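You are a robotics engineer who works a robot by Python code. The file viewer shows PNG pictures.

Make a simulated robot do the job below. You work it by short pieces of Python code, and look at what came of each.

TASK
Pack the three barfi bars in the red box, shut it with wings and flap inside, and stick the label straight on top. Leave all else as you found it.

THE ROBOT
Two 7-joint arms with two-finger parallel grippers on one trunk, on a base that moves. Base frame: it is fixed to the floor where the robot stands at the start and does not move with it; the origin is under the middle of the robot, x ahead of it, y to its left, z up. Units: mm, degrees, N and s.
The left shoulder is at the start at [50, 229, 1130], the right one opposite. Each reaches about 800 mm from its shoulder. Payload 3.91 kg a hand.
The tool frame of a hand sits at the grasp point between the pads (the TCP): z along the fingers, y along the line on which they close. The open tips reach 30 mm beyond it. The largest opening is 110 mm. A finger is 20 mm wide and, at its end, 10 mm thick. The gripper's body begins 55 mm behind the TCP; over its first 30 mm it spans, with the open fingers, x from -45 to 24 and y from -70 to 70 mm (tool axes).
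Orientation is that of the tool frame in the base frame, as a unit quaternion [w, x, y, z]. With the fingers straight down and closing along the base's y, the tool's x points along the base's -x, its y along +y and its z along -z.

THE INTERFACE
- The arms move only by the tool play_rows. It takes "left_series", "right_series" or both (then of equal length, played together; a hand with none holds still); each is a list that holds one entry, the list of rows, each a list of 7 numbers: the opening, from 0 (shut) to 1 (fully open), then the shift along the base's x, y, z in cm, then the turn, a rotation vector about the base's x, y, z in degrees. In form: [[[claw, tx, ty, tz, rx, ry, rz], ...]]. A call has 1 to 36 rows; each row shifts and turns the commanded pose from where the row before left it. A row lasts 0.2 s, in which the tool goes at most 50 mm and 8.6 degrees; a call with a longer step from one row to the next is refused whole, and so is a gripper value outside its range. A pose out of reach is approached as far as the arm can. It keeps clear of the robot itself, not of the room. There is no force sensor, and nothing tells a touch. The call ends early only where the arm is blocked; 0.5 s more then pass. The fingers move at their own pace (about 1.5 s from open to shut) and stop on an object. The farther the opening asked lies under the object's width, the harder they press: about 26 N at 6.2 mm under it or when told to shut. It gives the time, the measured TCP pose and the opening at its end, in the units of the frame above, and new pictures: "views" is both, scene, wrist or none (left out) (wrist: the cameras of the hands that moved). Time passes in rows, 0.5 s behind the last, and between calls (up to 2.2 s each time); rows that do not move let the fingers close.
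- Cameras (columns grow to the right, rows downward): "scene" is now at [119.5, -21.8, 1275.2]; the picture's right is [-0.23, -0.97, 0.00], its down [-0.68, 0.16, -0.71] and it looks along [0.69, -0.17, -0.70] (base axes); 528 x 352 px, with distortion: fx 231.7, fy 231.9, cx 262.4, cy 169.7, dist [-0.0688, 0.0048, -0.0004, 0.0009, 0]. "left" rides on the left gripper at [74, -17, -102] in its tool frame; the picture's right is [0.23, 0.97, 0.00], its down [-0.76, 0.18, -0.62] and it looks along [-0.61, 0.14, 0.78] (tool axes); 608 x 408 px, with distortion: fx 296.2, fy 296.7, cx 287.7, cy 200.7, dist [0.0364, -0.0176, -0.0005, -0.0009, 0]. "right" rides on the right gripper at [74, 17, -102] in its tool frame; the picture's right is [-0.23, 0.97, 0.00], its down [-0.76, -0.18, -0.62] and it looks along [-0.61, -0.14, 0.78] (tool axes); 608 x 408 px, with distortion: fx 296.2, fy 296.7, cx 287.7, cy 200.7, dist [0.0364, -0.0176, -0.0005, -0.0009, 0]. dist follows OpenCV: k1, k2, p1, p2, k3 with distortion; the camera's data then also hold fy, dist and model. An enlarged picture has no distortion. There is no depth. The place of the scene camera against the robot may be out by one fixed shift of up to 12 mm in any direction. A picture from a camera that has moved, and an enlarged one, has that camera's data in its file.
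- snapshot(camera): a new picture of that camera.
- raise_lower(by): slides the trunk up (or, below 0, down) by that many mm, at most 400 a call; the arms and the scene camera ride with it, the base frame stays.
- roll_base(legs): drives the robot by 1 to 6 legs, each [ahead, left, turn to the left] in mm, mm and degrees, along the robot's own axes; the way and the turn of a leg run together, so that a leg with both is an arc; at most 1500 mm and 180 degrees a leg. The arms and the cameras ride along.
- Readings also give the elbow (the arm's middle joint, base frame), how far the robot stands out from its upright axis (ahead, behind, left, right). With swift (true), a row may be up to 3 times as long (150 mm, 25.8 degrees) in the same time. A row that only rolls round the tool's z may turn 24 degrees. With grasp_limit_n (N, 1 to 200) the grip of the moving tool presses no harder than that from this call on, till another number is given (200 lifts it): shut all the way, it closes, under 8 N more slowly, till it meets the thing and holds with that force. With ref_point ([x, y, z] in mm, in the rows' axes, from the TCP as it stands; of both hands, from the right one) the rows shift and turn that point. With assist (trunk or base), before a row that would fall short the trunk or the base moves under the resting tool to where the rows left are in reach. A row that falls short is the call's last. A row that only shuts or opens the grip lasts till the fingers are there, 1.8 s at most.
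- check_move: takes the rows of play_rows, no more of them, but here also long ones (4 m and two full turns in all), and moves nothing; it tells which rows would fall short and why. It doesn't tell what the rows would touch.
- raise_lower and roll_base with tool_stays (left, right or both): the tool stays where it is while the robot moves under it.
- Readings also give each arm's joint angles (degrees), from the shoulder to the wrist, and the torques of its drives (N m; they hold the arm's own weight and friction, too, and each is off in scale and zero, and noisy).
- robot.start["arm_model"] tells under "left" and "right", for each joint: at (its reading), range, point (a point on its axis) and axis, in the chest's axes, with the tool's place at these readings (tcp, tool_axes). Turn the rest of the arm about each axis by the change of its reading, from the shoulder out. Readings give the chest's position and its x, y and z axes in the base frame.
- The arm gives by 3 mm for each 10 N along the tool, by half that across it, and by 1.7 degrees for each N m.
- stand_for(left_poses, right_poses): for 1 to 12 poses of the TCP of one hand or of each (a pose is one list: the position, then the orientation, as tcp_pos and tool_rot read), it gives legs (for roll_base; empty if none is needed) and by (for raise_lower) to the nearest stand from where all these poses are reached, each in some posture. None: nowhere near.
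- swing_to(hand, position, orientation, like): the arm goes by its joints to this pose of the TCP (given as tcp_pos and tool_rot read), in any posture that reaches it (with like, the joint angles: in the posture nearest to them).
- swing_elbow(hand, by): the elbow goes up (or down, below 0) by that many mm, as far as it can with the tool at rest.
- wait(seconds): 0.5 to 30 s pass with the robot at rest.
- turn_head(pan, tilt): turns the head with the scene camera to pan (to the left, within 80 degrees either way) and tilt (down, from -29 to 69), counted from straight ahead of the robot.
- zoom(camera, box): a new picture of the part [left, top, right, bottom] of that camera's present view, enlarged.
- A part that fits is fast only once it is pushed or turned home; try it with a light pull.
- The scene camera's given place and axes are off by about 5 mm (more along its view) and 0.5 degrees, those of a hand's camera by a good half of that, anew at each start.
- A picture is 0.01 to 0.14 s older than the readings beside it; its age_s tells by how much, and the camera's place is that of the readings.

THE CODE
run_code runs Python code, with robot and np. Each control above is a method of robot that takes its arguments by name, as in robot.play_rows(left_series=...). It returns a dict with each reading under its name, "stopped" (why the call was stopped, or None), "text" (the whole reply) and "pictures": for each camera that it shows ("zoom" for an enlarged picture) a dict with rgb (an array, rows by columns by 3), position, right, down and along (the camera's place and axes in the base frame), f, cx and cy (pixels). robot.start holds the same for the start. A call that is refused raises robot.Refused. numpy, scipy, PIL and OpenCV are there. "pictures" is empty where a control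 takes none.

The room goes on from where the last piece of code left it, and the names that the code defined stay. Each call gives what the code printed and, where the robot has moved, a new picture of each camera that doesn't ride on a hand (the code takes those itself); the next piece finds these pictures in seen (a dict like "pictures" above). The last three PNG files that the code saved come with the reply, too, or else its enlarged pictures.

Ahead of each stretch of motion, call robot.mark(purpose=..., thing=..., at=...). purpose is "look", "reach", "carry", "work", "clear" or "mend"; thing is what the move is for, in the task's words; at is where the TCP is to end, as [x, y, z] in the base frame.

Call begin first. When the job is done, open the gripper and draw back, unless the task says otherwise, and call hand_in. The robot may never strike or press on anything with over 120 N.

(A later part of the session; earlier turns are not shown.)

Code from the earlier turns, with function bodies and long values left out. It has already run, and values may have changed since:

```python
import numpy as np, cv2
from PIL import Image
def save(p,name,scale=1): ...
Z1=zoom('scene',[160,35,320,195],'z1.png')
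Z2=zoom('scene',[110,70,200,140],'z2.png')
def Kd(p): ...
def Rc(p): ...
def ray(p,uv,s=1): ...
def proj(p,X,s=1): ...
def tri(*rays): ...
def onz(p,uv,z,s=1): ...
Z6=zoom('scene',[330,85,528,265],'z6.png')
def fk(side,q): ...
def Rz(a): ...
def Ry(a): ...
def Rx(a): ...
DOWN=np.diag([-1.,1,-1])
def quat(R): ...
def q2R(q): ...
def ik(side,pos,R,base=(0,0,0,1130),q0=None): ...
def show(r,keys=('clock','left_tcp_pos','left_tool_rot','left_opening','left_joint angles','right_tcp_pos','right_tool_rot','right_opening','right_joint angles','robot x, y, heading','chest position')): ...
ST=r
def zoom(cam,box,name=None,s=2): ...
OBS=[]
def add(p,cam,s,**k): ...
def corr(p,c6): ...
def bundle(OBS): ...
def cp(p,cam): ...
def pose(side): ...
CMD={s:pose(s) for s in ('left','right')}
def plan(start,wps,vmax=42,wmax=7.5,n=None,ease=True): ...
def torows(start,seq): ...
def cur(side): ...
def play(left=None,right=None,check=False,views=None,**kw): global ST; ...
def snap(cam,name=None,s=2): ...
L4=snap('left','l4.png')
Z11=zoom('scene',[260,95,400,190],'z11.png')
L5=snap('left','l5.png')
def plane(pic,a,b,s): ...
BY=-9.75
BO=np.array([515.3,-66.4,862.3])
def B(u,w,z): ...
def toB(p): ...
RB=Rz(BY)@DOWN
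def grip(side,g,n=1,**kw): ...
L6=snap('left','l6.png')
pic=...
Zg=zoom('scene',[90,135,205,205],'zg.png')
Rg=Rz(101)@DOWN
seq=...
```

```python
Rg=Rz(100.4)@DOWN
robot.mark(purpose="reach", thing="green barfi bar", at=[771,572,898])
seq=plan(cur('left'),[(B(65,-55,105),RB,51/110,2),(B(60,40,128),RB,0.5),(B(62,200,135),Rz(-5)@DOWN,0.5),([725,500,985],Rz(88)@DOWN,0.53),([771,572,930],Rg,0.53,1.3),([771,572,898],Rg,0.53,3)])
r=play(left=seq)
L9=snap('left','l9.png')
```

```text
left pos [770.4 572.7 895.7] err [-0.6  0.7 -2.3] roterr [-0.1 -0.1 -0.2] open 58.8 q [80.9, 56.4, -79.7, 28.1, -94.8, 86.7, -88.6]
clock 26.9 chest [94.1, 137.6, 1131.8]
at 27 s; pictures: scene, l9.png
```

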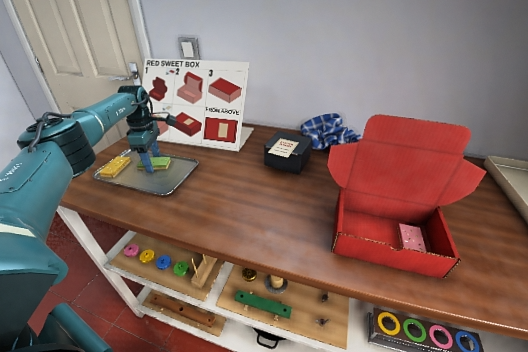

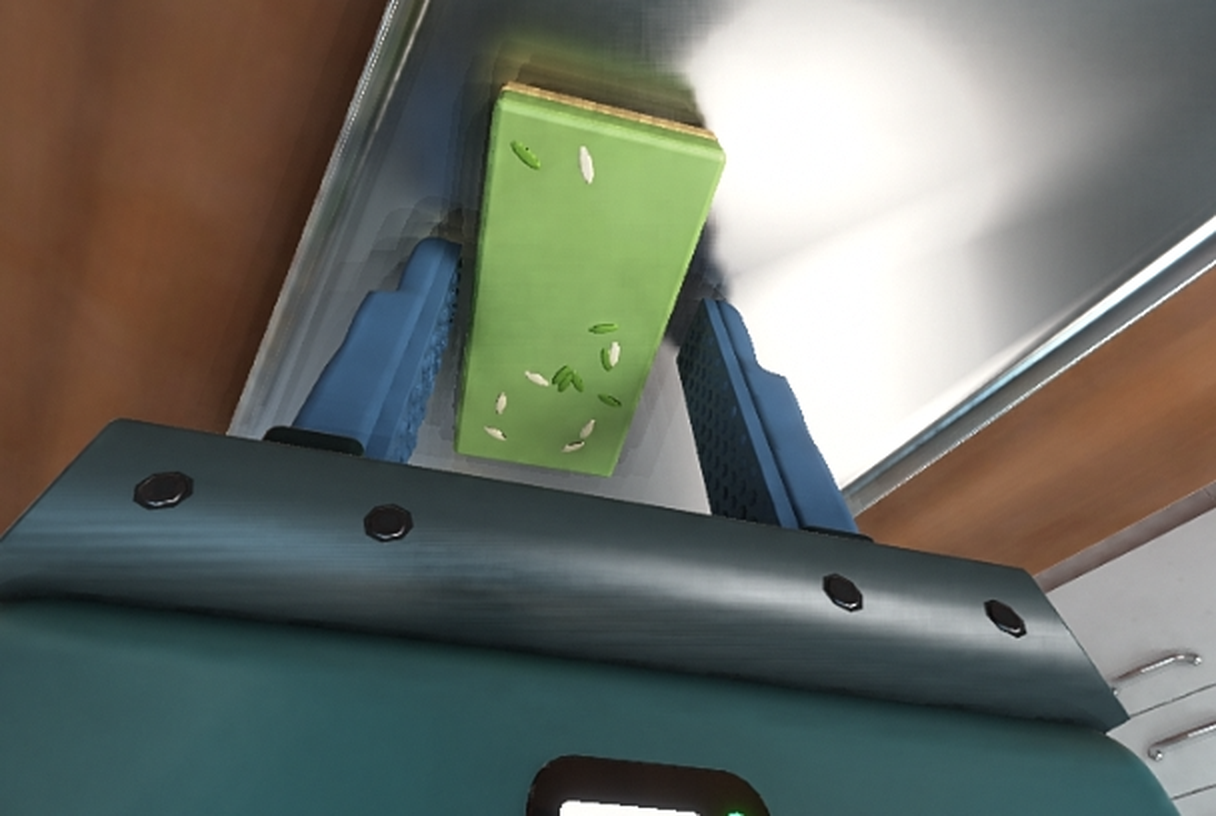

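```python
r=grip('left',0,grasp_limit_n=8)
zg=pose('left')[0][2]
if 42<r['left_opening']<48:
    robot.mark(purpose="carry", thing="green barfi bar", at=B(66,2,zg+1-862.3).round().tolist())
    seq=plan(cur('left'),[([769,570,932],Rg,0,2),([700,460,990],Rz(76)@DOWN,0),(B(62,200,135),Rz(-5)@DOWN,0),(B(64,60,128),RB,0),(B(66,3,105),RB,0,1.3),(B(66,3,70),RB,0,2)])
    r=play(left=seq)
    L10=snap('left','l10.png')
```

```text
left pos [770.4 572.8 895.7] err [-0.6  0.8 -2.3] roterr [-0.1 -0.1 -0.2] open 45.7 q [80.9, 56.4, -79.7, 28.1, -94.8, 86.7, -88.6]
clock 28.1 chest [94.1, 137.6, 1131.8]
left pos [580.7 -73.3 932.6] err [-0.2  1.3  0.3] roterr [0.  0.  0.3] open 45.6 q [86.8, 0.6, -86.3, 60.1, -94.6, 91.6, -110.4]
clock 33.8 chest [94.2, 137.6, 1132.6]
at 34 s; pictures: scene, l10.png
```

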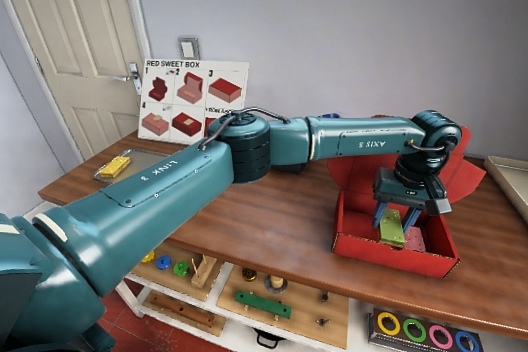

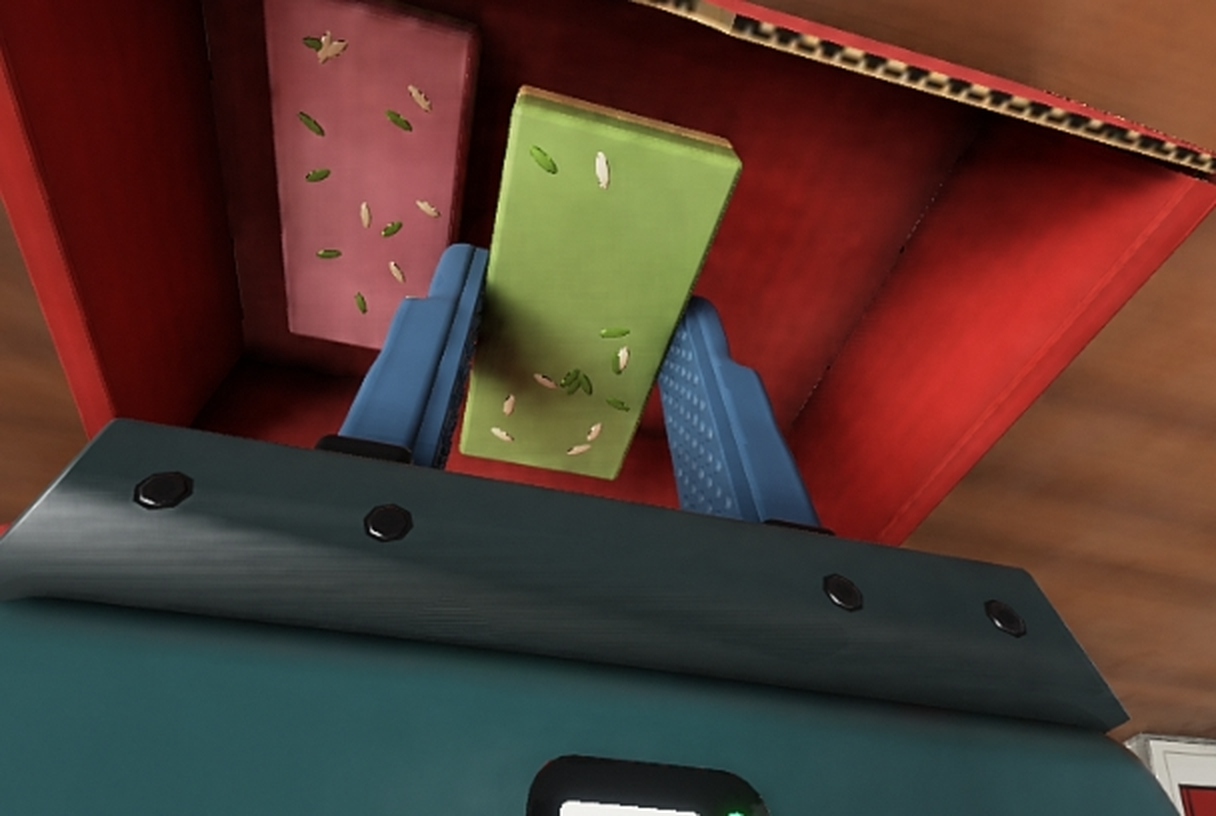

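```python
pic=cp(L10,'left')
e=[toB(onz(pic,u,883,2)) for u in [(472,28),(450,240)]]; print('pink left edge',e,'tcp',toB(pose('left')[0]))
wg=max(e[0][1],e[1][1])+22.5+13.5-1.3; print(wg)
assert -2<wg<7
seq=plan(cur('left'),[(B(66,wg,48),RB,0),(B(66,wg,zg+1.2-862.3),RB,0,1.7)],vmax=14)
r=play(left=seq)
robot.mark(purpose="clear", thing="green barfi bar", at=B(66,wg,105).round().tolist())
r=grip('left',51/110)
L11=snap('left','l11.png')
pic=cp(Zg,'scene')
G=np.array([onz(pic,u,881.3,2) for u in [(447,316),(495,247),(744,241),(710,309)]]); print(G,G.mean(0))
Y=np.array([onz(pic,u,881.3,2) for u in [(94,378),(266,235),(378,241),(212,385)]]); print(Y,Y.mean(0))
```

```text
pink left edge [array([ 15.6, -30.9,  20.7]), array([ 65.5, -30.5,  20.7])] tcp [65.6  4.3 70.3]
4.2
left pos [579.8 -73.5 896.4] err [-1.3 -0.1 -0.5] roterr [ 0.   0.  -0.3] open 45.6 q [83.6, 0.6, -88.2, 59.8, -96.4, 88.3, -111.0]
clock 35.3 chest [94.2, 137.6, 1132.6]
left pos [579.8 -73.5 896.3] err [-1.3 -0.1 -0.6] roterr [ 0.1 -0.  -0.3] open 50.8 q [83.6, 0.6, -88.2, 59.8, -96.4, 88.3, -111.0]
clock 35.8 chest [94.1, 137.6, 1132.6]
[[741.8 613.2 881.3]
 [786.1 622.5 881.3]
 [803.9 533.2 881.3]
 [759.9 523.8 881.3]] [772.93 573.17 881.3 ]
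[[689.8 708.9 881.3]
 [780.8 712.  881.3]
 [783.3 668.  881.3]
 [692.2 666.8 881.3]] [736.52 688.92 881.3 ]
at 36 s; pictures: scene, l11.png
```

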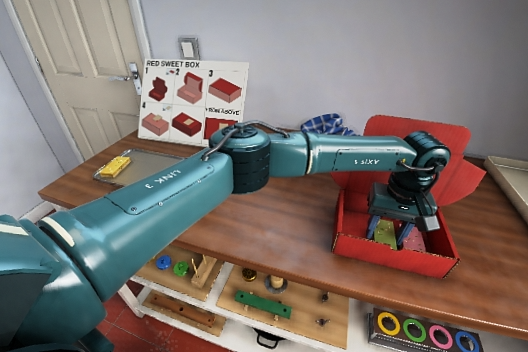

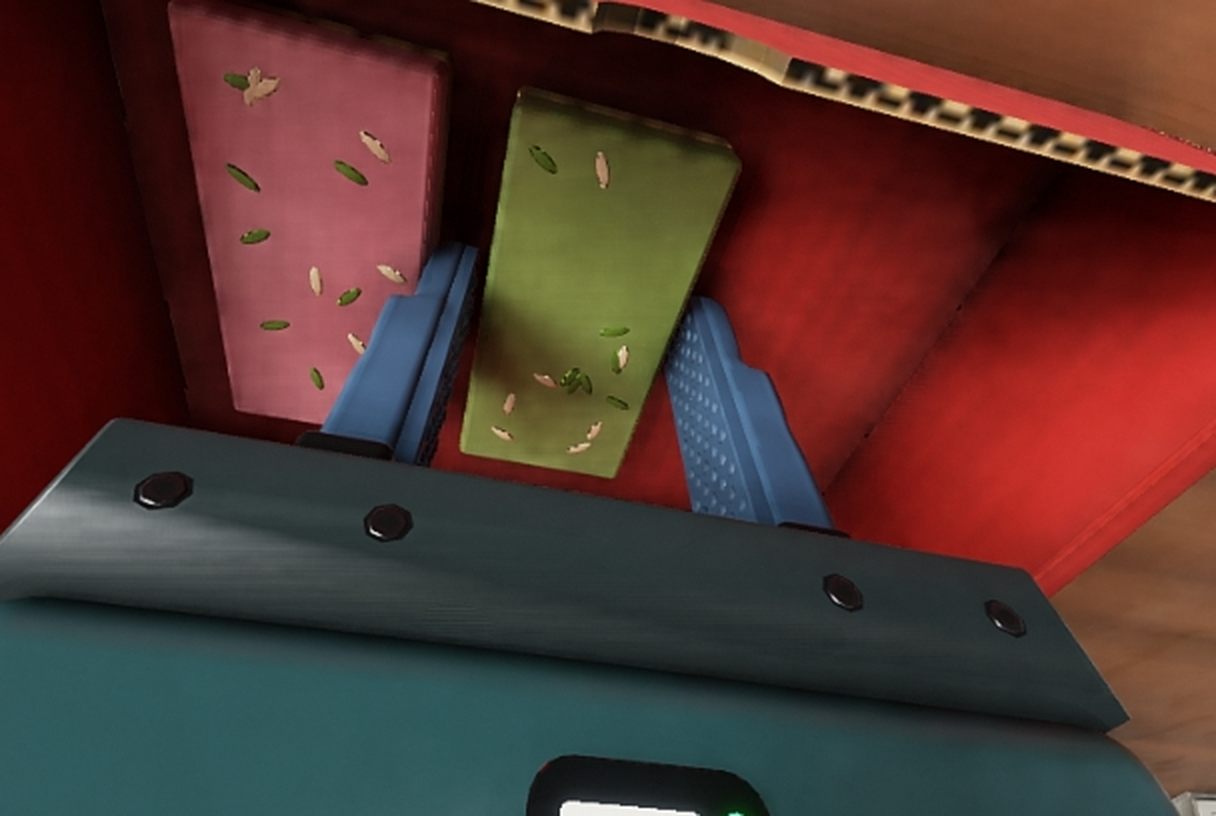

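```python
def basep(): 
    c=ST['chest position']; a=ST['chest axes']; return (c[0],c[1],np.degrees(np.arctan2(a[0][1],a[0][0])),c[2])
print(basep())
for yw in (1.4,181.4):
  for tilt in (0,10,20,30,40):
    Ry_=Rz(1.4)@Ry(-tilt)@Rz(yw-1.4)@DOWN
    tip=np.array([736.5,689,869]); p=tip-Ry_[:,2]*27
    q,e,er,_=ik('left',p,Ry_,basep(),q0=[81,60,-80,40,-94,87,-160 if yw<90 else 0]); print(yw,tilt,p.round(),q.round(),round(e,1),round(er,1))
for tilt in (20,30):
    Ry_=Rz(1.4)@Ry(-tilt)@DOWN; p=tip-Ry_[:,2]*27
    seq=plan(cur('left'),[(B(65,4,105),RB,51/110,2),(B(60,80,128),RB,0.5),(B(62,200,135),Rz(-5)@DOWN,0.5),(p+[-20,-50,70],Ry_,0.53),(p,Ry_,0.53)])
    play(left=seq,check=True)
```

```text
(94.1, 137.6, np.float64(-19.779469115098767), 1132.6)
1.4 0 [736. 689. 896.] [  97.   76. -112.   53.  -90.   71. -170.] 27.6 17.0
1.4 10 [732. 689. 896.] [ 104.   81. -120.   59.  -90.   63. -170.] 19.7 13.4
1.4 20 [727. 689. 894.] [ 126.   86. -144.   66.  -90.   52. -170.] 13.8 10.4
1.4 30 [723. 689. 892.] [  21.   93.  -41.   71.  -90.   40. -170.] 9.5 7.8
1.4 40 [719. 689. 890.] [  53.   96.  -78.   76.  -90.   26. -170.] 6.4 5.6
181.4 0 [736. 689. 896.] [ 81.  57. -78.   8. -96.  83. -29.] 7.7 2.8
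181.4 10 [732. 689. 896.] [ 75.  71. -77.  32. -88.  76. -19.] 0.0 0.0
181.4 20 [727. 689. 894.] [ 72.  82. -81.  50. -82.  62. -13.] 0.0 0.0
181.4 30 [723. 689. 892.] [ 72.  90. -88.  62. -77.  46. -10.] 0.0 0.0
181.4 40 [719. 689. 890.] [ 75.  95. -96.  69. -74.  31. -11.] 0.0 0.0
26 rows; left hand would fall short: row 23, 24, 25 (row 23: joint 7 at its end (1 is at the shoulder); short by 32.0 mm and 1.0 degrees; another posture of the arm reaches the last pose; with assist the robot looks for a place from which the rows are in reach)
26 rows; left hand would fall short: row 23, 24, 25 (row 23: joint 7 at its end (1 is at the shoulder); short by 12.0 mm and 1.0 degrees; another posture of the arm reaches the last pose; with assist the robot looks for a place from which the rows are in reach)
at 36 s; pictures: scene
```

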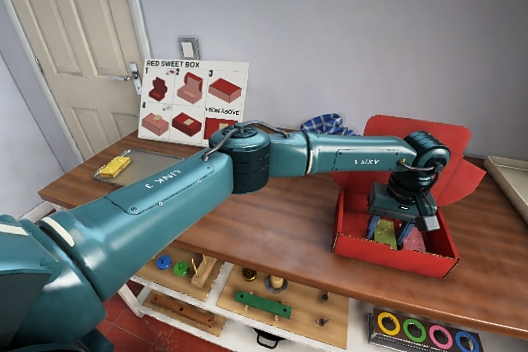

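```python
def leg_to(x,y,h):
    b=basep(); dth=h-b[2]; d=Rz(-b[2]-dth/2)@np.array([x-b[0],y-b[1],0])
    k=np.sinc(np.radians(dth)/2/np.pi)
    return [float(d[0]/k),float(d[1]/k),float(dth)]
def roll(x,y,h,**kw):
    global ST
    r=robot.roll_base(legs=[leg_to(x,y,h)],**kw); ST=r
    for s in CMD: CMD[s]=pose(s)
    show(r); return r
sh=Rz(BY)@np.array([0,200,0]); Rg=Rz(1.4)@DOWN
hov=np.array([736.5,689,950])
robot.mark(purpose="reach", thing="yellow barfi bar", at=[736,689,897])
seq=plan(cur('left'),[(B(65,4,105),RB,51/110,2),(B(60,90,128),RB,0.5),(B(62,250,130),Rz(-5)@DOWN,0.53),(hov-sh,Rg,0.55)])
c=play(left=seq,check=True)
if 'every row is in reach' in c['text']:
    r=play(left=seq)
    b=basep(); r=roll(b[0]+sh[0],b[1]+sh[1],b[2])
    L12=snap('left','l12.png')
    Z15=zoom('scene',[300,90,528,290],'z15.png')
```

```text
20 rows; every row is in reach
left pos [701.  491.4 950.4] err [-1.6 -0.5  0.4] roterr [ 0.1 -0.1 -0.1] open 59.5 q [82.1, 74.3, -77.9, 75.4, -93.3, 93.8, -158.0]
clock 40.2 chest [94.1, 137.6, 1132.6]
stopped: None
   clock 42.6
   left_tcp_pos [735.5, 689.5, 951.4]
   left_tool_rot [0.001, -0.011, 1.0, 0.002]
   left_opening 59.5
   left_joint angles [82.1, 74.3, -78.0, 75.6, -93.4, 93.8, -157.8]
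   right_tcp_pos [381.0, 4.5, 1098.0]
   right_tool_rot [0.001, 0.172, 0.985, 0.0]
   right_opening 110.1
   right_joint angles [94.3, 55.5, -62.3, 120.6, -70.6, 115.2, -109.9]
   robot x, y, heading [127.8, 334.8, -19.8]
   chest position [128.2, 336.9, 1131.4]
at 43 s; pictures: scene, l12.png, z15.png
```

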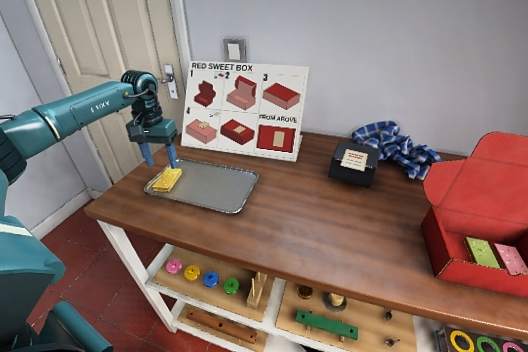

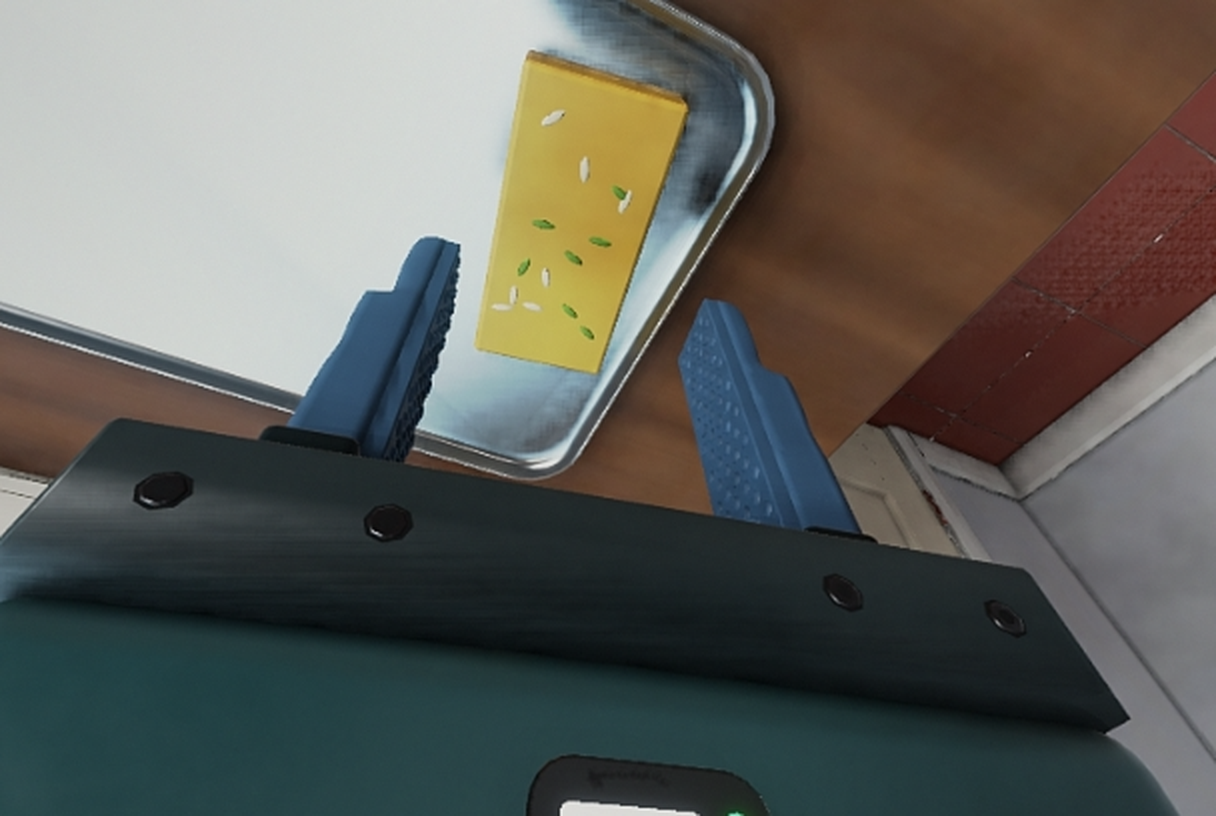

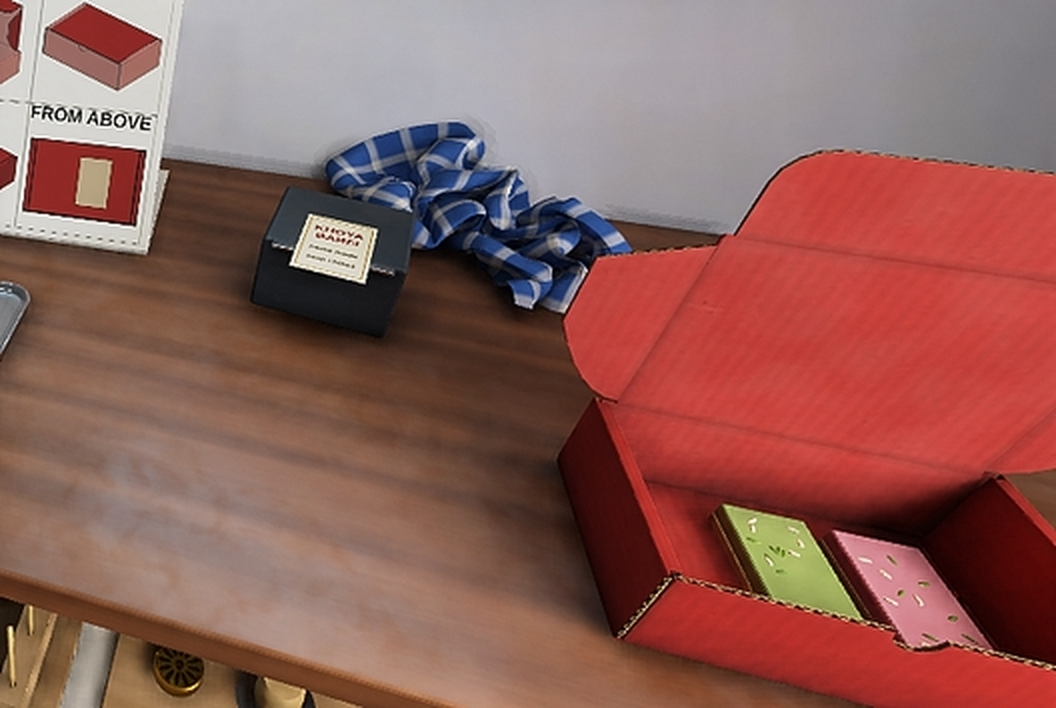

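```python
pic=cp(L12,'left')
Y=np.array([onz(pic,u,881.3,2) for u in [(524,60),(688,108),(600,373),(477,349)]]); print(Y,Y.mean(0)); d=Y[2]+Y[3]-Y[0]-Y[1]; print(np.degrees(np.arctan2(d[1],d[0])))
print('rim',[onz(pic,u,872,2).tolist() for u in [(750,160),(670,295),(600,410)]])
Z16=zoom('scene',[320,130,390,195],'z16.png')
Z17=zoom('scene',[178,105,305,170],'z17.png')
Z18=zoom('scene',[410,125,528,300],'z18.png')
```

```text
[[693.4 665.2 881.3]
 [692.9 710.  881.3]
 [783.2 712.1 881.3]
 [784.4 667.3 881.3]] [738.48 688.65 881.3 ]
1.3270779908741164
rim [[703.0, 735.3, 872.0], [751.3, 728.3, 872.0], [807.3, 719.5, 872.0]]
at 43 s; pictures: z16.png, z17.png, z18.png
```

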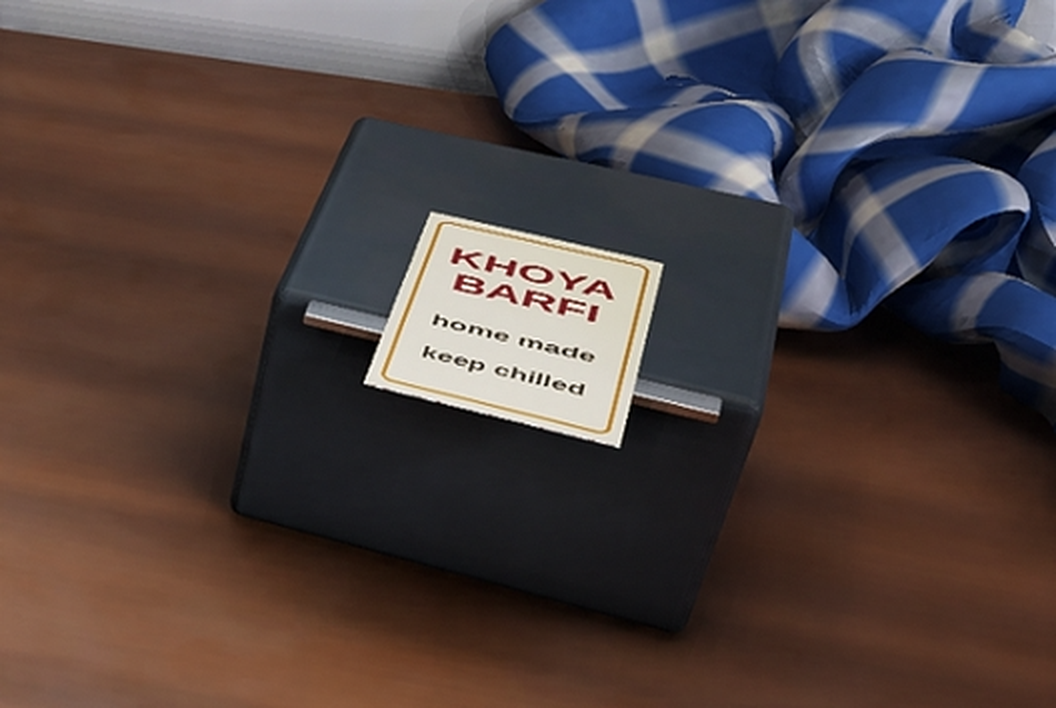

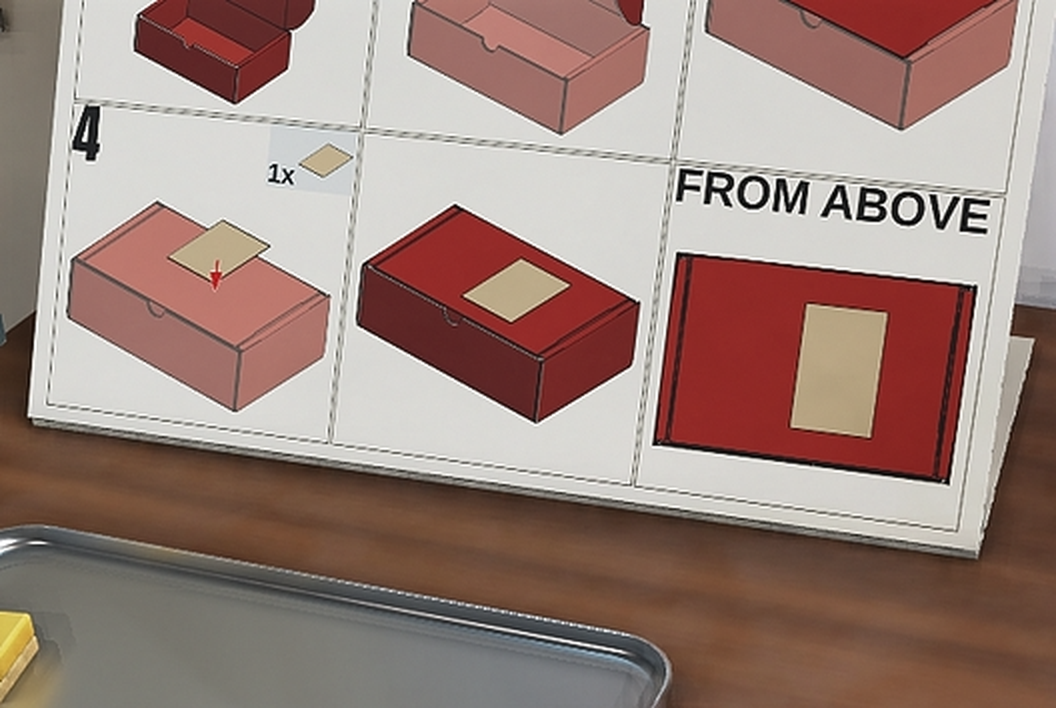

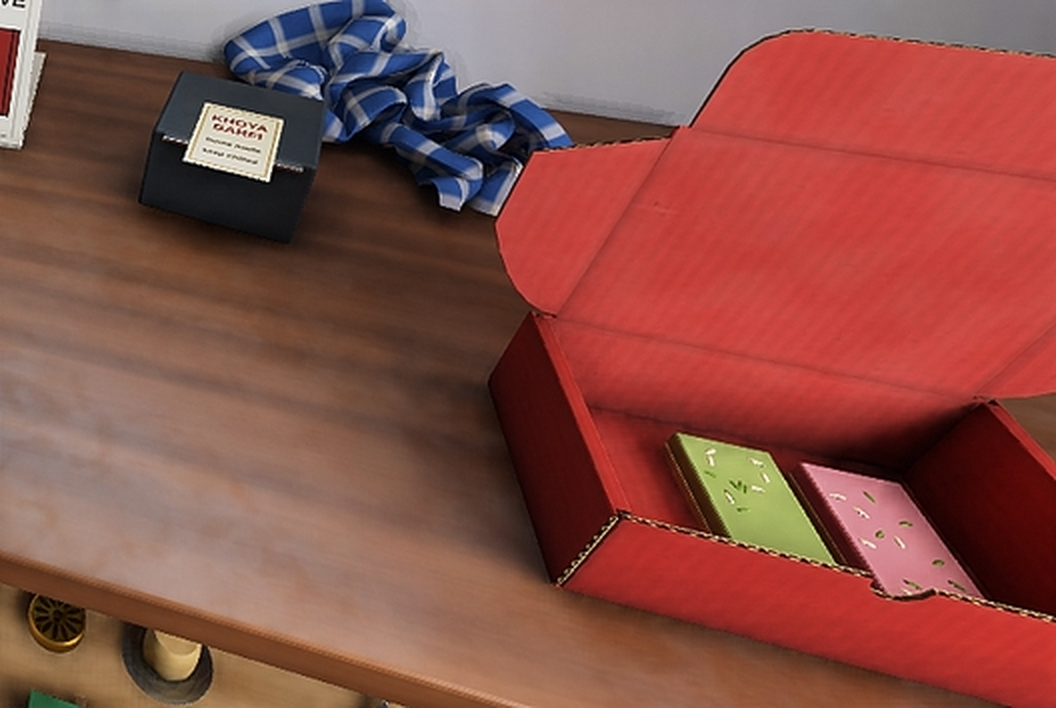

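```python
robot.mark(purpose="reach", thing="yellow barfi bar", at=[738,688,898])
seq=plan(cur('left'),[([738.5,688,925],Rg,54/110),([738.5,688,898.5],Rg,54/110,1.3)],vmax=16)
r=play(left=seq)
r=grip('left',0,grasp_limit_n=8)
L13=snap('left','l13.png')
zg=pose('left')[0][2]
if 42<r['left_opening']<48:
    robot.mark(purpose="carry", thing="yellow barfi bar", at=B(66,62,zg+1-862.3).round().tolist())
    seq=plan(cur('left'),[([738,686,930],Rg,0,2),([735,600,990],Rz(-12)@DOWN,0),([725,500,995],Rz(-19.75)@DOWN,0)])
    r=play(left=seq)
    t=B(-450,0,0); r=roll(t[0],t[1],BY)
    print(toB(pose('left')[0]))
```

```text
left pos [738.5 688.8 896.7] err [ 0.   0.8 -1.8] roterr [ 0.1  0.  -0.1] open 53.7 q [76.1, 73.3, -79.7, 74.3, -93.2, 86.0, -158.0]
clock 44.0 chest [128.4, 337.7, 1131.2]
left pos [738.5 688.6 896.7] err [ 0.   0.6 -1.8] roterr [ 0.1  0.  -0.1] open 46.0 q [76.1, 73.3, -79.7, 74.3, -93.2, 86.0, -158.0]
clock 45.0 chest [128.3, 337.7, 1131.2]
left pos [725.3 500.9 993.1] err [ 0.3  0.9 -1.9] roterr [-0.1  0.1  0.4] open 45.9 q [87.6, 56.8, -77.0, 85.2, -92.1, 100.8, -151.6]
clock 47.3 chest [129.4, 337.3, 1131.5]
stopped: None
   clock 50.6
   left_tcp_pos [629.6, 269.5, 993.1]
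   left_tool_rot [0.0, 0.083, 0.997, -0.001]
   left_opening 45.9
   left_joint angles [87.6, 56.9, -77.0, 85.4, -92.1, 100.7, -151.5]
   right_tcp_pos [374.9, -278.5, 1098.2]
   right_tool_rot [0.001, 0.087, 0.996, 0.001]
   right_opening 110.1
   right_joint angles [94.4, 55.5, -62.2, 120.5, -70.5, 115.2, -109.9]
   robot x, y, heading [69.9, 7.5, -9.9]
   chest position [70.8, 6.5, 1130.5]
[ 55.8 350.4 130.8]
at 51 s; pictures: scene, l13.png
```

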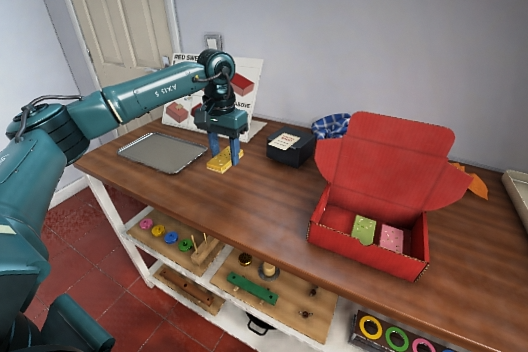

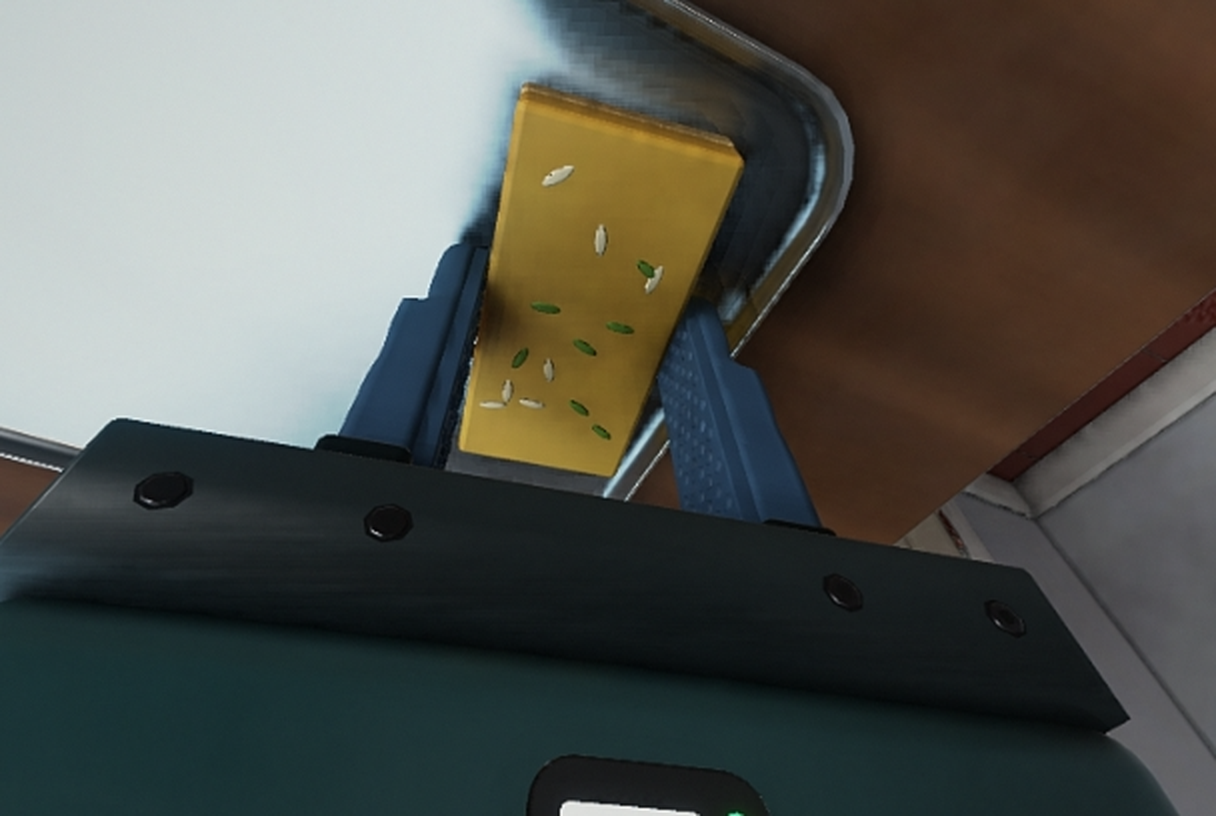

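```python
Z19=zoom('scene',[255,115,325,175])
r=robot.turn_head(pan=0,tilt=35)
Z20=zoom('scene',[170,80,360,270],'z20.png')
seq=plan(cur('left'),[(B(64,110,128),RB,0),(B(66,62,105),RB,0,1.3),(B(66,62,72),RB,0,2)])
r=play(left=seq)
L14=snap('left','l14.png')
```

```text
left pos [590.2 -15.1 933.6] err [-0.6  1.4 -0.7] roterr [-0.2  0.   0.2] open 45.9 q [83.4, 19.8, -81.4, 80.1, -97.2, 95.0, -120.1]
clock 54.4 chest [69.9, 7.4, 1130.8]
at 54 s; pictures: scene, z20.png, l14.png
```

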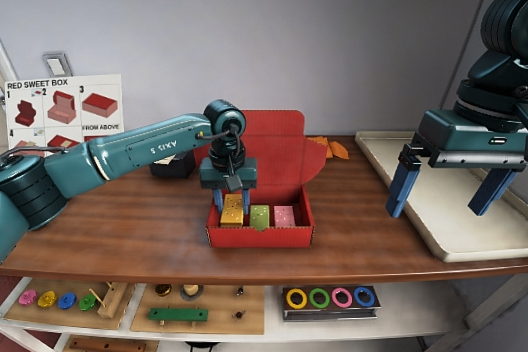

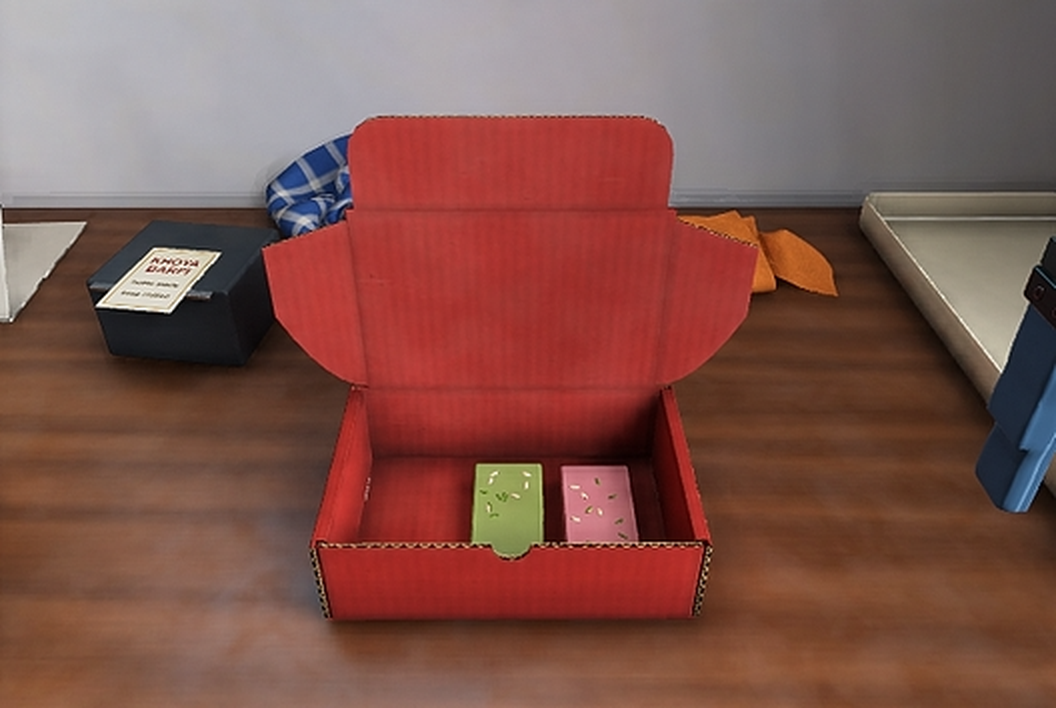

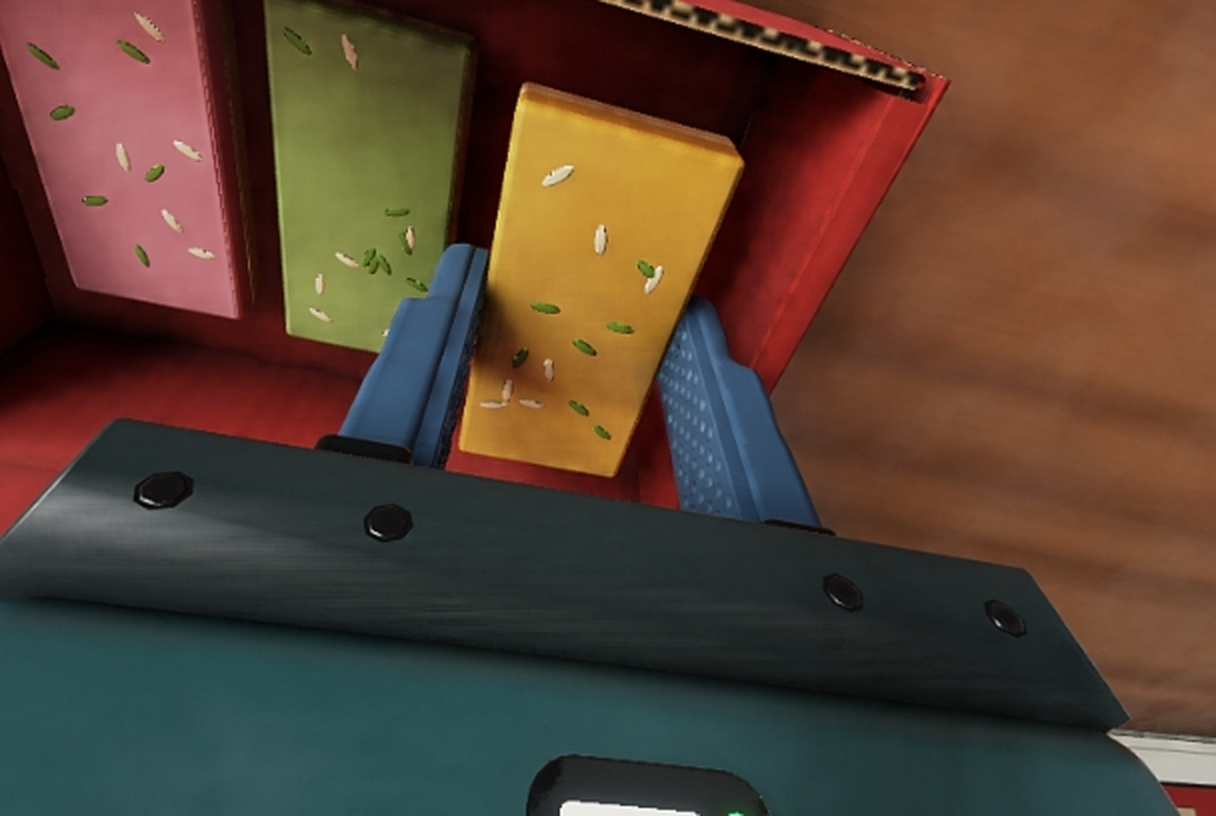

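```python
pic=cp(L14,'left')
e=[toB(onz(pic,u,883,2)) for u in [(470,40),(446,240)]]; print('green left edge',e,'tcp',toB(pose('left')[0]))
print('wall in',[toB(onz(pic,u,926.3,2)) for u in [(893,100),(752,365)]],'out',[toB(onz(pic,u,926.3,2)) for u in [(950,80),(776,388)]])
wy=61.5
seq=plan(cur('left'),[(B(66,wy,50),RB,0),(B(66,wy,zg+1.4-862.3),RB,0,1.7)],vmax=14)
if max(e[0][1],e[1][1])<29.5:
    r=play(left=seq)
    robot.mark(purpose="clear", thing="yellow barfi bar", at=B(66,wy,105).round().tolist())
    r=grip('left',50/110)
    L15=snap('left','l15.png')
```

```text
green left edge [array([18. , 27.1, 20.7]), array([66.1, 26.7, 20.7])] tcp [65.1 63.2 71.3]
wall in [array([  2.3, 103.2,  64. ]), array([ 58.4, 103.3,  64. ])] out [array([ -2.6, 110.7,  64. ]), array([ 63.1, 111.4,  64. ])]
left pos [591.1 -13.3 897.6] err [ 0.3  3.7 -0.5] roterr [-0.2  0.   0.2] open 45.9 q [80.2, 19.8, -83.3, 79.4, -99.6, 91.4, -120.7]
clock 55.8 chest [69.9, 7.3, 1130.8]
left pos [591.  -13.8 897.7] err [ 0.2  3.2 -0.4] roterr [-0.2  0.   0.2] open 49.4 q [80.2, 19.7, -83.3, 79.4, -99.6, 91.4, -120.7]
clock 56.4 chest [69.8, 7.2, 1130.8]
at 56 s; pictures: scene, l15.png
```

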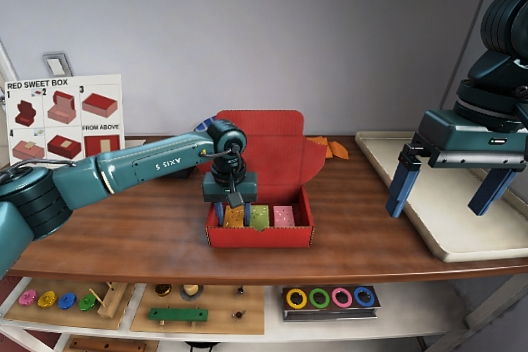

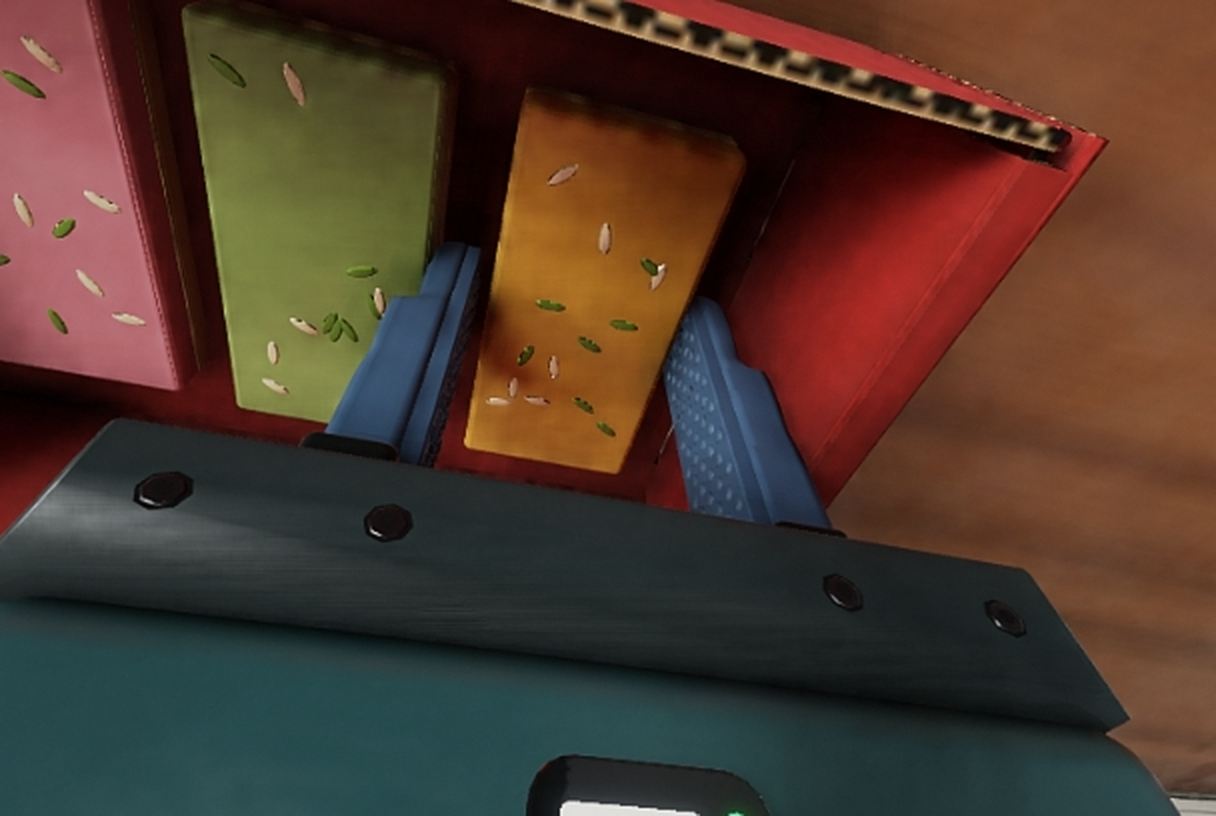

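```python
add(Z20,'scene',2,FTL=(310,545),FTR=(713,545),FBL=(326,618),FBR=(700,617),BTL=(351,388),BTR=(675,388),lidTL=(346,210),lidTR=(676,210),wingL=(262,250),wingR=(757,244),wL2=(275,319),wR2=(747,314),wL0=(349,222),wR0=(673,220))
add(Z18,'scene',2,FTL=(619,512),FBL=(556,585),BTL=(531,313),lidTL=(678,127),wingL=(533,153),wL2=(495,226),wL0=(670,138),BTR=(997,402))
add(L14,'left',2,FTL=(950,79)); add(L15,'left',2,FTL=(1108,140)); add(L6,'left',2,BTL=(953,529))
add(Z16,'scene',2,lab0=(363,384),lab1=(430,211),lab2=(664,262),lab3=(621,447),dispL=(304,323),dispR=(718,423))
add(Z11,'scene',2,lab0=(65,435),lab1=(154,336),lab2=(286,366),lab3=(206,473),dispL=(46,402),dispR=(278,459))
add(Z20,'scene',2,lab0=(95,306),lab1=(153,247),lab2=(221,252),lab3=(170,313))
add(Z2,'scene',1,lab1=(220,128),lab2=(310,130),lab3=(251,204),dispR=(302,188))
OBS=[o for o in OBS if not (o[3] in ('wL2','wR2') and (o[0] is Z6 or o[0] is Z1))]
C,X=bundle(OBS); CAL=C
print(C)
for n in X:
    if n[0] not in 'pgy': print(n,X[n].round(1),toB(X[n]))
pic=cp(Z20,'scene')
def onplane(pic,uv,p0,n,s=2):
    o,v=ray(pic,uv,s); return o+v*((p0-o)@n)/(v@n)
eu=Rz(BY)[:,0]
for n,u in dict(creaseL0=(367,385),creaseL1=(350,225),creaseR0=(659,385),creaseR1=(671,222),flapTop=(510,117),flapL=(349,150),flapR=(674,150),flapcrease=(510,210),hinge=(510,388),wL_a=(340,378),wL_b=(308,353),wL_c=(275,319),wL_d=(262,250)).items():
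    print(n,toB(onplane(pic,u,B(136,0,0),eu)))
```

```text
rms 0.7070854287457308
{'scene': array([ 2.01,  1.65,  9.22, -0.16,  0.2 ,  0.15]), 'left': array([-1.91,  0.73,  0.81,  0.24, -0.11,  0.19]), 'right': array([-1.52,  0.93, -0.8 ,  0.11, -0.01, -0.15])}
BTL [670.6  18.8 924.1] [138.6 110.2  61.8]
BTR [ 634.8 -197.7  925.2] [ 140.  -109.2   62.9]
FBL [531.4  41.6 864.5] [ -2.4 109.1   2.2]
FBR [ 495.5 -173.7  863.8] [  -1.3 -109.1    1.5]
FTL [531.6  40.3 928.9] [ -2.1 107.9  66.6]
FTR [ 495.  -173.8  927.5] [  -1.9 -109.3   65.2]
dispL [817.2 220.1 934.5] [249.  333.5  72.2]
dispR [787.8 125.  933.7] [236.2 234.8  71.4]
lab0 [788.8 209.  936.6] [222.9 317.8  74.3]
lab1 [873.7 181.3 938. ] [311.3 304.8  75.7]
lab2 [855.9 123.9 938. ] [303.5 245.3  75.7]
lab3 [770.4 151.8 936.1] [214.4 258.2  73.8]
lidTL [ 665.9    7.6 1061.3] [135.8  98.5 199. ]
lidTR [ 634.6 -184.9 1060.8] [137.6 -96.6 198.5]
wL0 [ 667.1    7.1 1053.6] [137.1  98.2 191.3]
wL2 [673.3  60.4 985.2] [134.3 151.7 122.9]
wR0 [ 629.6 -182.2 1056.4] [132.3 -94.8 194.1]
wR2 [ 621.2 -235.6  990. ] [ 133.  -148.8  127.7]
wingL [ 675.1   60.  1034.6] [136.  151.6 172.3]
wingR [ 622.3 -234.6 1037.7] [ 134.  -147.7  175.4]
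creaseL0 [136.   99.1  67.4]
creaseL1 [136.   96.7 188.8]
creaseR0 [136.  -99.1  67.7]
creaseR1 [136.  -94.5 191.1]
flapTop [136.    0.9 255.5]
flapL [136.   91.9 236.2]
flapR [136.  -91.5 236.4]
flapcrease [136.    1.2 198.8]
hinge [136.   2.  65.]
wL_a [136.  116.7  73.4]
wL_b [136.  135.3  94.2]
wL_c [136.  152.7 121.2]
wL_d [136.  152.2 171.8]
at 56 s; pictures: none, as the robot has not moved
```

```python
RBz=Rz(BY)
H=np.array([137,0.5,65.]); WC=98.5; LL=134.; FL=56.
EW=np.array([0,1.,0])
def lidax(th):
    t=np.radians(th); return np.array([-np.sin(t),0,np.cos(t)]),np.array([-np.cos(t),0,-np.sin(t)])
def wingax(sg,th,ph):
    es,en=lidax(th); f=np.radians(ph)
    return H+sg*WC*EW, sg*np.cos(f)*EW+np.sin(f)*en, es, -sg*np.sin(f)*EW+np.cos(f)*en
def W(pB,RBx): return BO+Rz(BY)@pB, Rz(BY)@RBx
def frame(z,x):
    z=np.array(z,float);z/=np.linalg.norm(z);x=np.array(x,float);x=x-z*(x@z);x/=np.linalg.norm(x);return np.c_[x,np.cross(z,x),z]
def wingpose(sg,th,ph,back=0,r=30,s=75,beta=45,dm=0):
    o,er,es,m=wingax(sg,th,ph); b=np.radians(beta)
    d=-(np.cos(b)*er+np.sin(b)*es); x=-np.sin(b)*er+np.cos(b)*es
    return W(o+r*er+s*es+dm*m-(27+back)*d,frame(d,x))
WOUT=np.array([(0,2),(18,8),(36,29),(53,57),(53,107),(0,127)],float)
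def dens(P,step=4,closed=True):
    P=np.array(P,float); Q=np.roll(P,-1,0); out=[]
    for a,b in list(zip(P,Q))[:None if closed else -1]:
        n=max(2,int(np.linalg.norm(b-a)/step)); out+=list(np.linspace(a,b,n))
    return np.array(out)
def outlines(th,phL,phR,ps):
    es,en=lidax(th); o={}
    o['lid']=np.array([H+WC*EW,H+WC*EW+LL*es,H-WC*EW+LL*es,H-WC*EW])
    for n,sg,ph in (('wingL',1,phL),('wingR',-1,phR)):
        c,er,_,_=wingax(sg,th,ph); o[n]=np.array([c+r*er+s*es for r,s in WOUT])
    ef=lidax(th+ps)[0]; c=H+LL*es
    o['flap']=np.array([c+w*EW+t*ef for w,t in [(92,0),(92,38),(86,51),(74,FL),(-74,FL),(-86,51),(-92,38),(-92,0)]])
    return o
def cloud(th,phL,phR,ps):
    o={}
    for n,Pn in outlines(th,phL,phR,ps).items():
        c=Pn.mean(0); e=dens(Pn); o[n]=np.vstack([c+(e-c)*k for k in (1,.85,.7,.55,.4,.2)])
    o['walls']=np.vstack([dens([(-1.5,-109,z),(-1.5,110,z),(139,110,z),(139,-109,z)]) for z in (10,25,45,65)]+[dens([(1.5,-101,65),(1.5,102,65),(136,102,65),(136,-101,65)])])
    return o
def parts(side,g):
    h=g*55; cy=-20 if side=='left' else 20
    return {'f+':([-10,h,0],[10,h+10,28]),'f-':([-10,-h-10,0],[10,-h,28]),'F+':([-10,h,-55],[10,h+15,0]),'F-':([-10,-h-15,-55],[10,-h,0]),
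      'body':([-45,-70,-85],[24,70,-55]),'body2':([-45,-70,-125],[35,70,-85]),'wrist':([-48,-48,-235],[48,48,-125]),'cam':([62,cy-24,-140],[112,cy+24,-92])}
def clear(side,seq,state,skip=()):
    best={}
    for i,(p,R,g) in enumerate(seq):
        st=state(i) if callable(state) else state
        pB=Rz(-BY)@(p-BO); Rb=Rz(-BY)@R
        for n,Pn in cloud(*st).items():
            T=(Pn-pB)@Rb
            for k,(lo,hi) in parts(side,g).items():
                d=np.linalg.norm(np.maximum(np.maximum(np.array(lo)-T,T-np.array(hi)),0),axis=1).min()
                key=(k[0].lower() if k[0] in 'fF' else k,n)
                if d<best.get(key,(1e9,))[0]: best[key]=(round(float(d),1),i)
        for k,(lo,hi) in parts(side,g).items():
            zmin=min((pB+Rb@np.array([a,b,c]))[2] for a in (lo[0],hi[0]) for b in (lo[1],hi[1]) for c in (lo[2],hi[2]))
            key=(k[0].lower() if k[0] in 'fF' else k,'table')
            if zmin<best.get(key,(1e9,))[0]: best[key]=(round(float(zmin),1),i)
    print(side,'clear<25:',{k:v for k,v in best.items() if v[0]<25})
def overlay(pic,state,name,s=2,extra=()):
    im=np.array(Image.fromarray(pic['rgb'].astype('uint8')).resize((pic['rgb'].shape[1]*s,pic['rgb'].shape[0]*s),Image.LANCZOS))
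    L=list(outlines(*state).values())+[np.array([(-1.5,-109,65),(-1.5,110,65),(139,110,65),(139,-109,65)])]+list(extra)
    for Pn in L:
        Pw=BO+dens(Pn,3)@Rz(BY).T
        ok=((Pw-pic['position'])@pic['along'])>10
        if ok.any():
            for u in proj(pic,Pw[ok],s):
                if abs(u).max()<5000: cv2.circle(im,(int(round(u[0])),int(round(u[1]))),1,(0,255,0),-1)
    Image.fromarray(im).save(name)
overlay(cp(Z20,'scene'),(0,0,0,0),'o.png')
go=26/110
def tiltin(sg,a,yw): return Rz(BY)@Rx(-sg*a)@Rz(sg*yw)@DOWN
wl=[(B(65,62,105),RB,50/110,2),(B(50,130,150),tiltin(1,10,20),0.4),(B(75,215,205),tiltin(1,32,62),go),wingpose(1,0,0,85)+(go,),wingpose(1,0,0,55)+(go,2)]
seqL=plan(cur('left'),wl)
RF=tiltin(-1,30,90)
def flappose(u,z,w=-25):  # lowest fingertip edge at (u,w,z)
    Rb=Rz(-BY)@RF; return B(*(np.array([u,w,z])-Rb@np.array([-10,0,27.]))),RF
wr=[(B(20,-190,300),tiltin(-1,15,45),0.4),flappose(120,290,-70)+(0,),flappose(165,272,-40)+(0,1.5)]
seqR=plan(cur('right'),wr,n=len(seqL))
clear('left',seqL,(0,0,0,0)); clear('right',seqR,(0,0,0,0))
play(left=seqL,right=seqR,check=True)
q=ST['left_joint angles']
for th,ph in [(0,0),(0,30),(0,60),(0,93),(25,93),(50,93)]:
    p,R=wingpose(1,th,ph); q,e,er,pts=ik('left',p,R,basep(),q0=q); print(th,ph,toB(p),q.round(),round(e,1),toB(pts[3]))
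```

```text
left clear<25: {('body', 'lid'): (21.7, 5), ('body2', 'lid'): (23.6, 4), ('wrist', 'lid'): (23.0, 0), ('f', 'wingL'): (19.9, 19), ('wrist', 'wingL'): (23.0, 0), ('body', 'flap'): (21.5, 5), ('body2', 'flap'): (21.2, 5), ('wrist', 'flap'): (21.4, 4), ('f', 'walls'): (0.5, 1), ('f', 'table'): (13.8, 0)}
right clear<25: {('f', 'flap'): (22.8, 18)}
20 rows; every row is in reach
0 0 [137.  148.1 159.1] [ 79.  34. -64.  63. -67.  83. -63.] 0.0 [-137.7  385.9  228.1]
0 30 [112.5 141.5 159.1] [ 75.  47. -64.  93. -86.  62. -19.] 0.0 [-181.7  440.2  218.2]
0 60 [ 94.5 123.5 159.1] [  72.   45.  -63.  110. -120.   69.   32.] 0.0 [-177.6  432.6  205.6]
0 93 [ 88.   96.4 159.1] [  75.   30.  -67.  110. -142.   96.   70.] 0.0 [-130.3  363.3  202.1]
25 93 [ 52.8  96.4 129.6] [ 105.   28. -121.  125. -162.   86.  119.] 0.0 [-126.5  357.4  331.1]
50 93 [33.4 96.4 87.9] [ 107.   -0. -145.  119. -162.  110.  154.] 11.6 [-99.4 213.1 342.3]
at 56 s; pictures: scene, o.png
```

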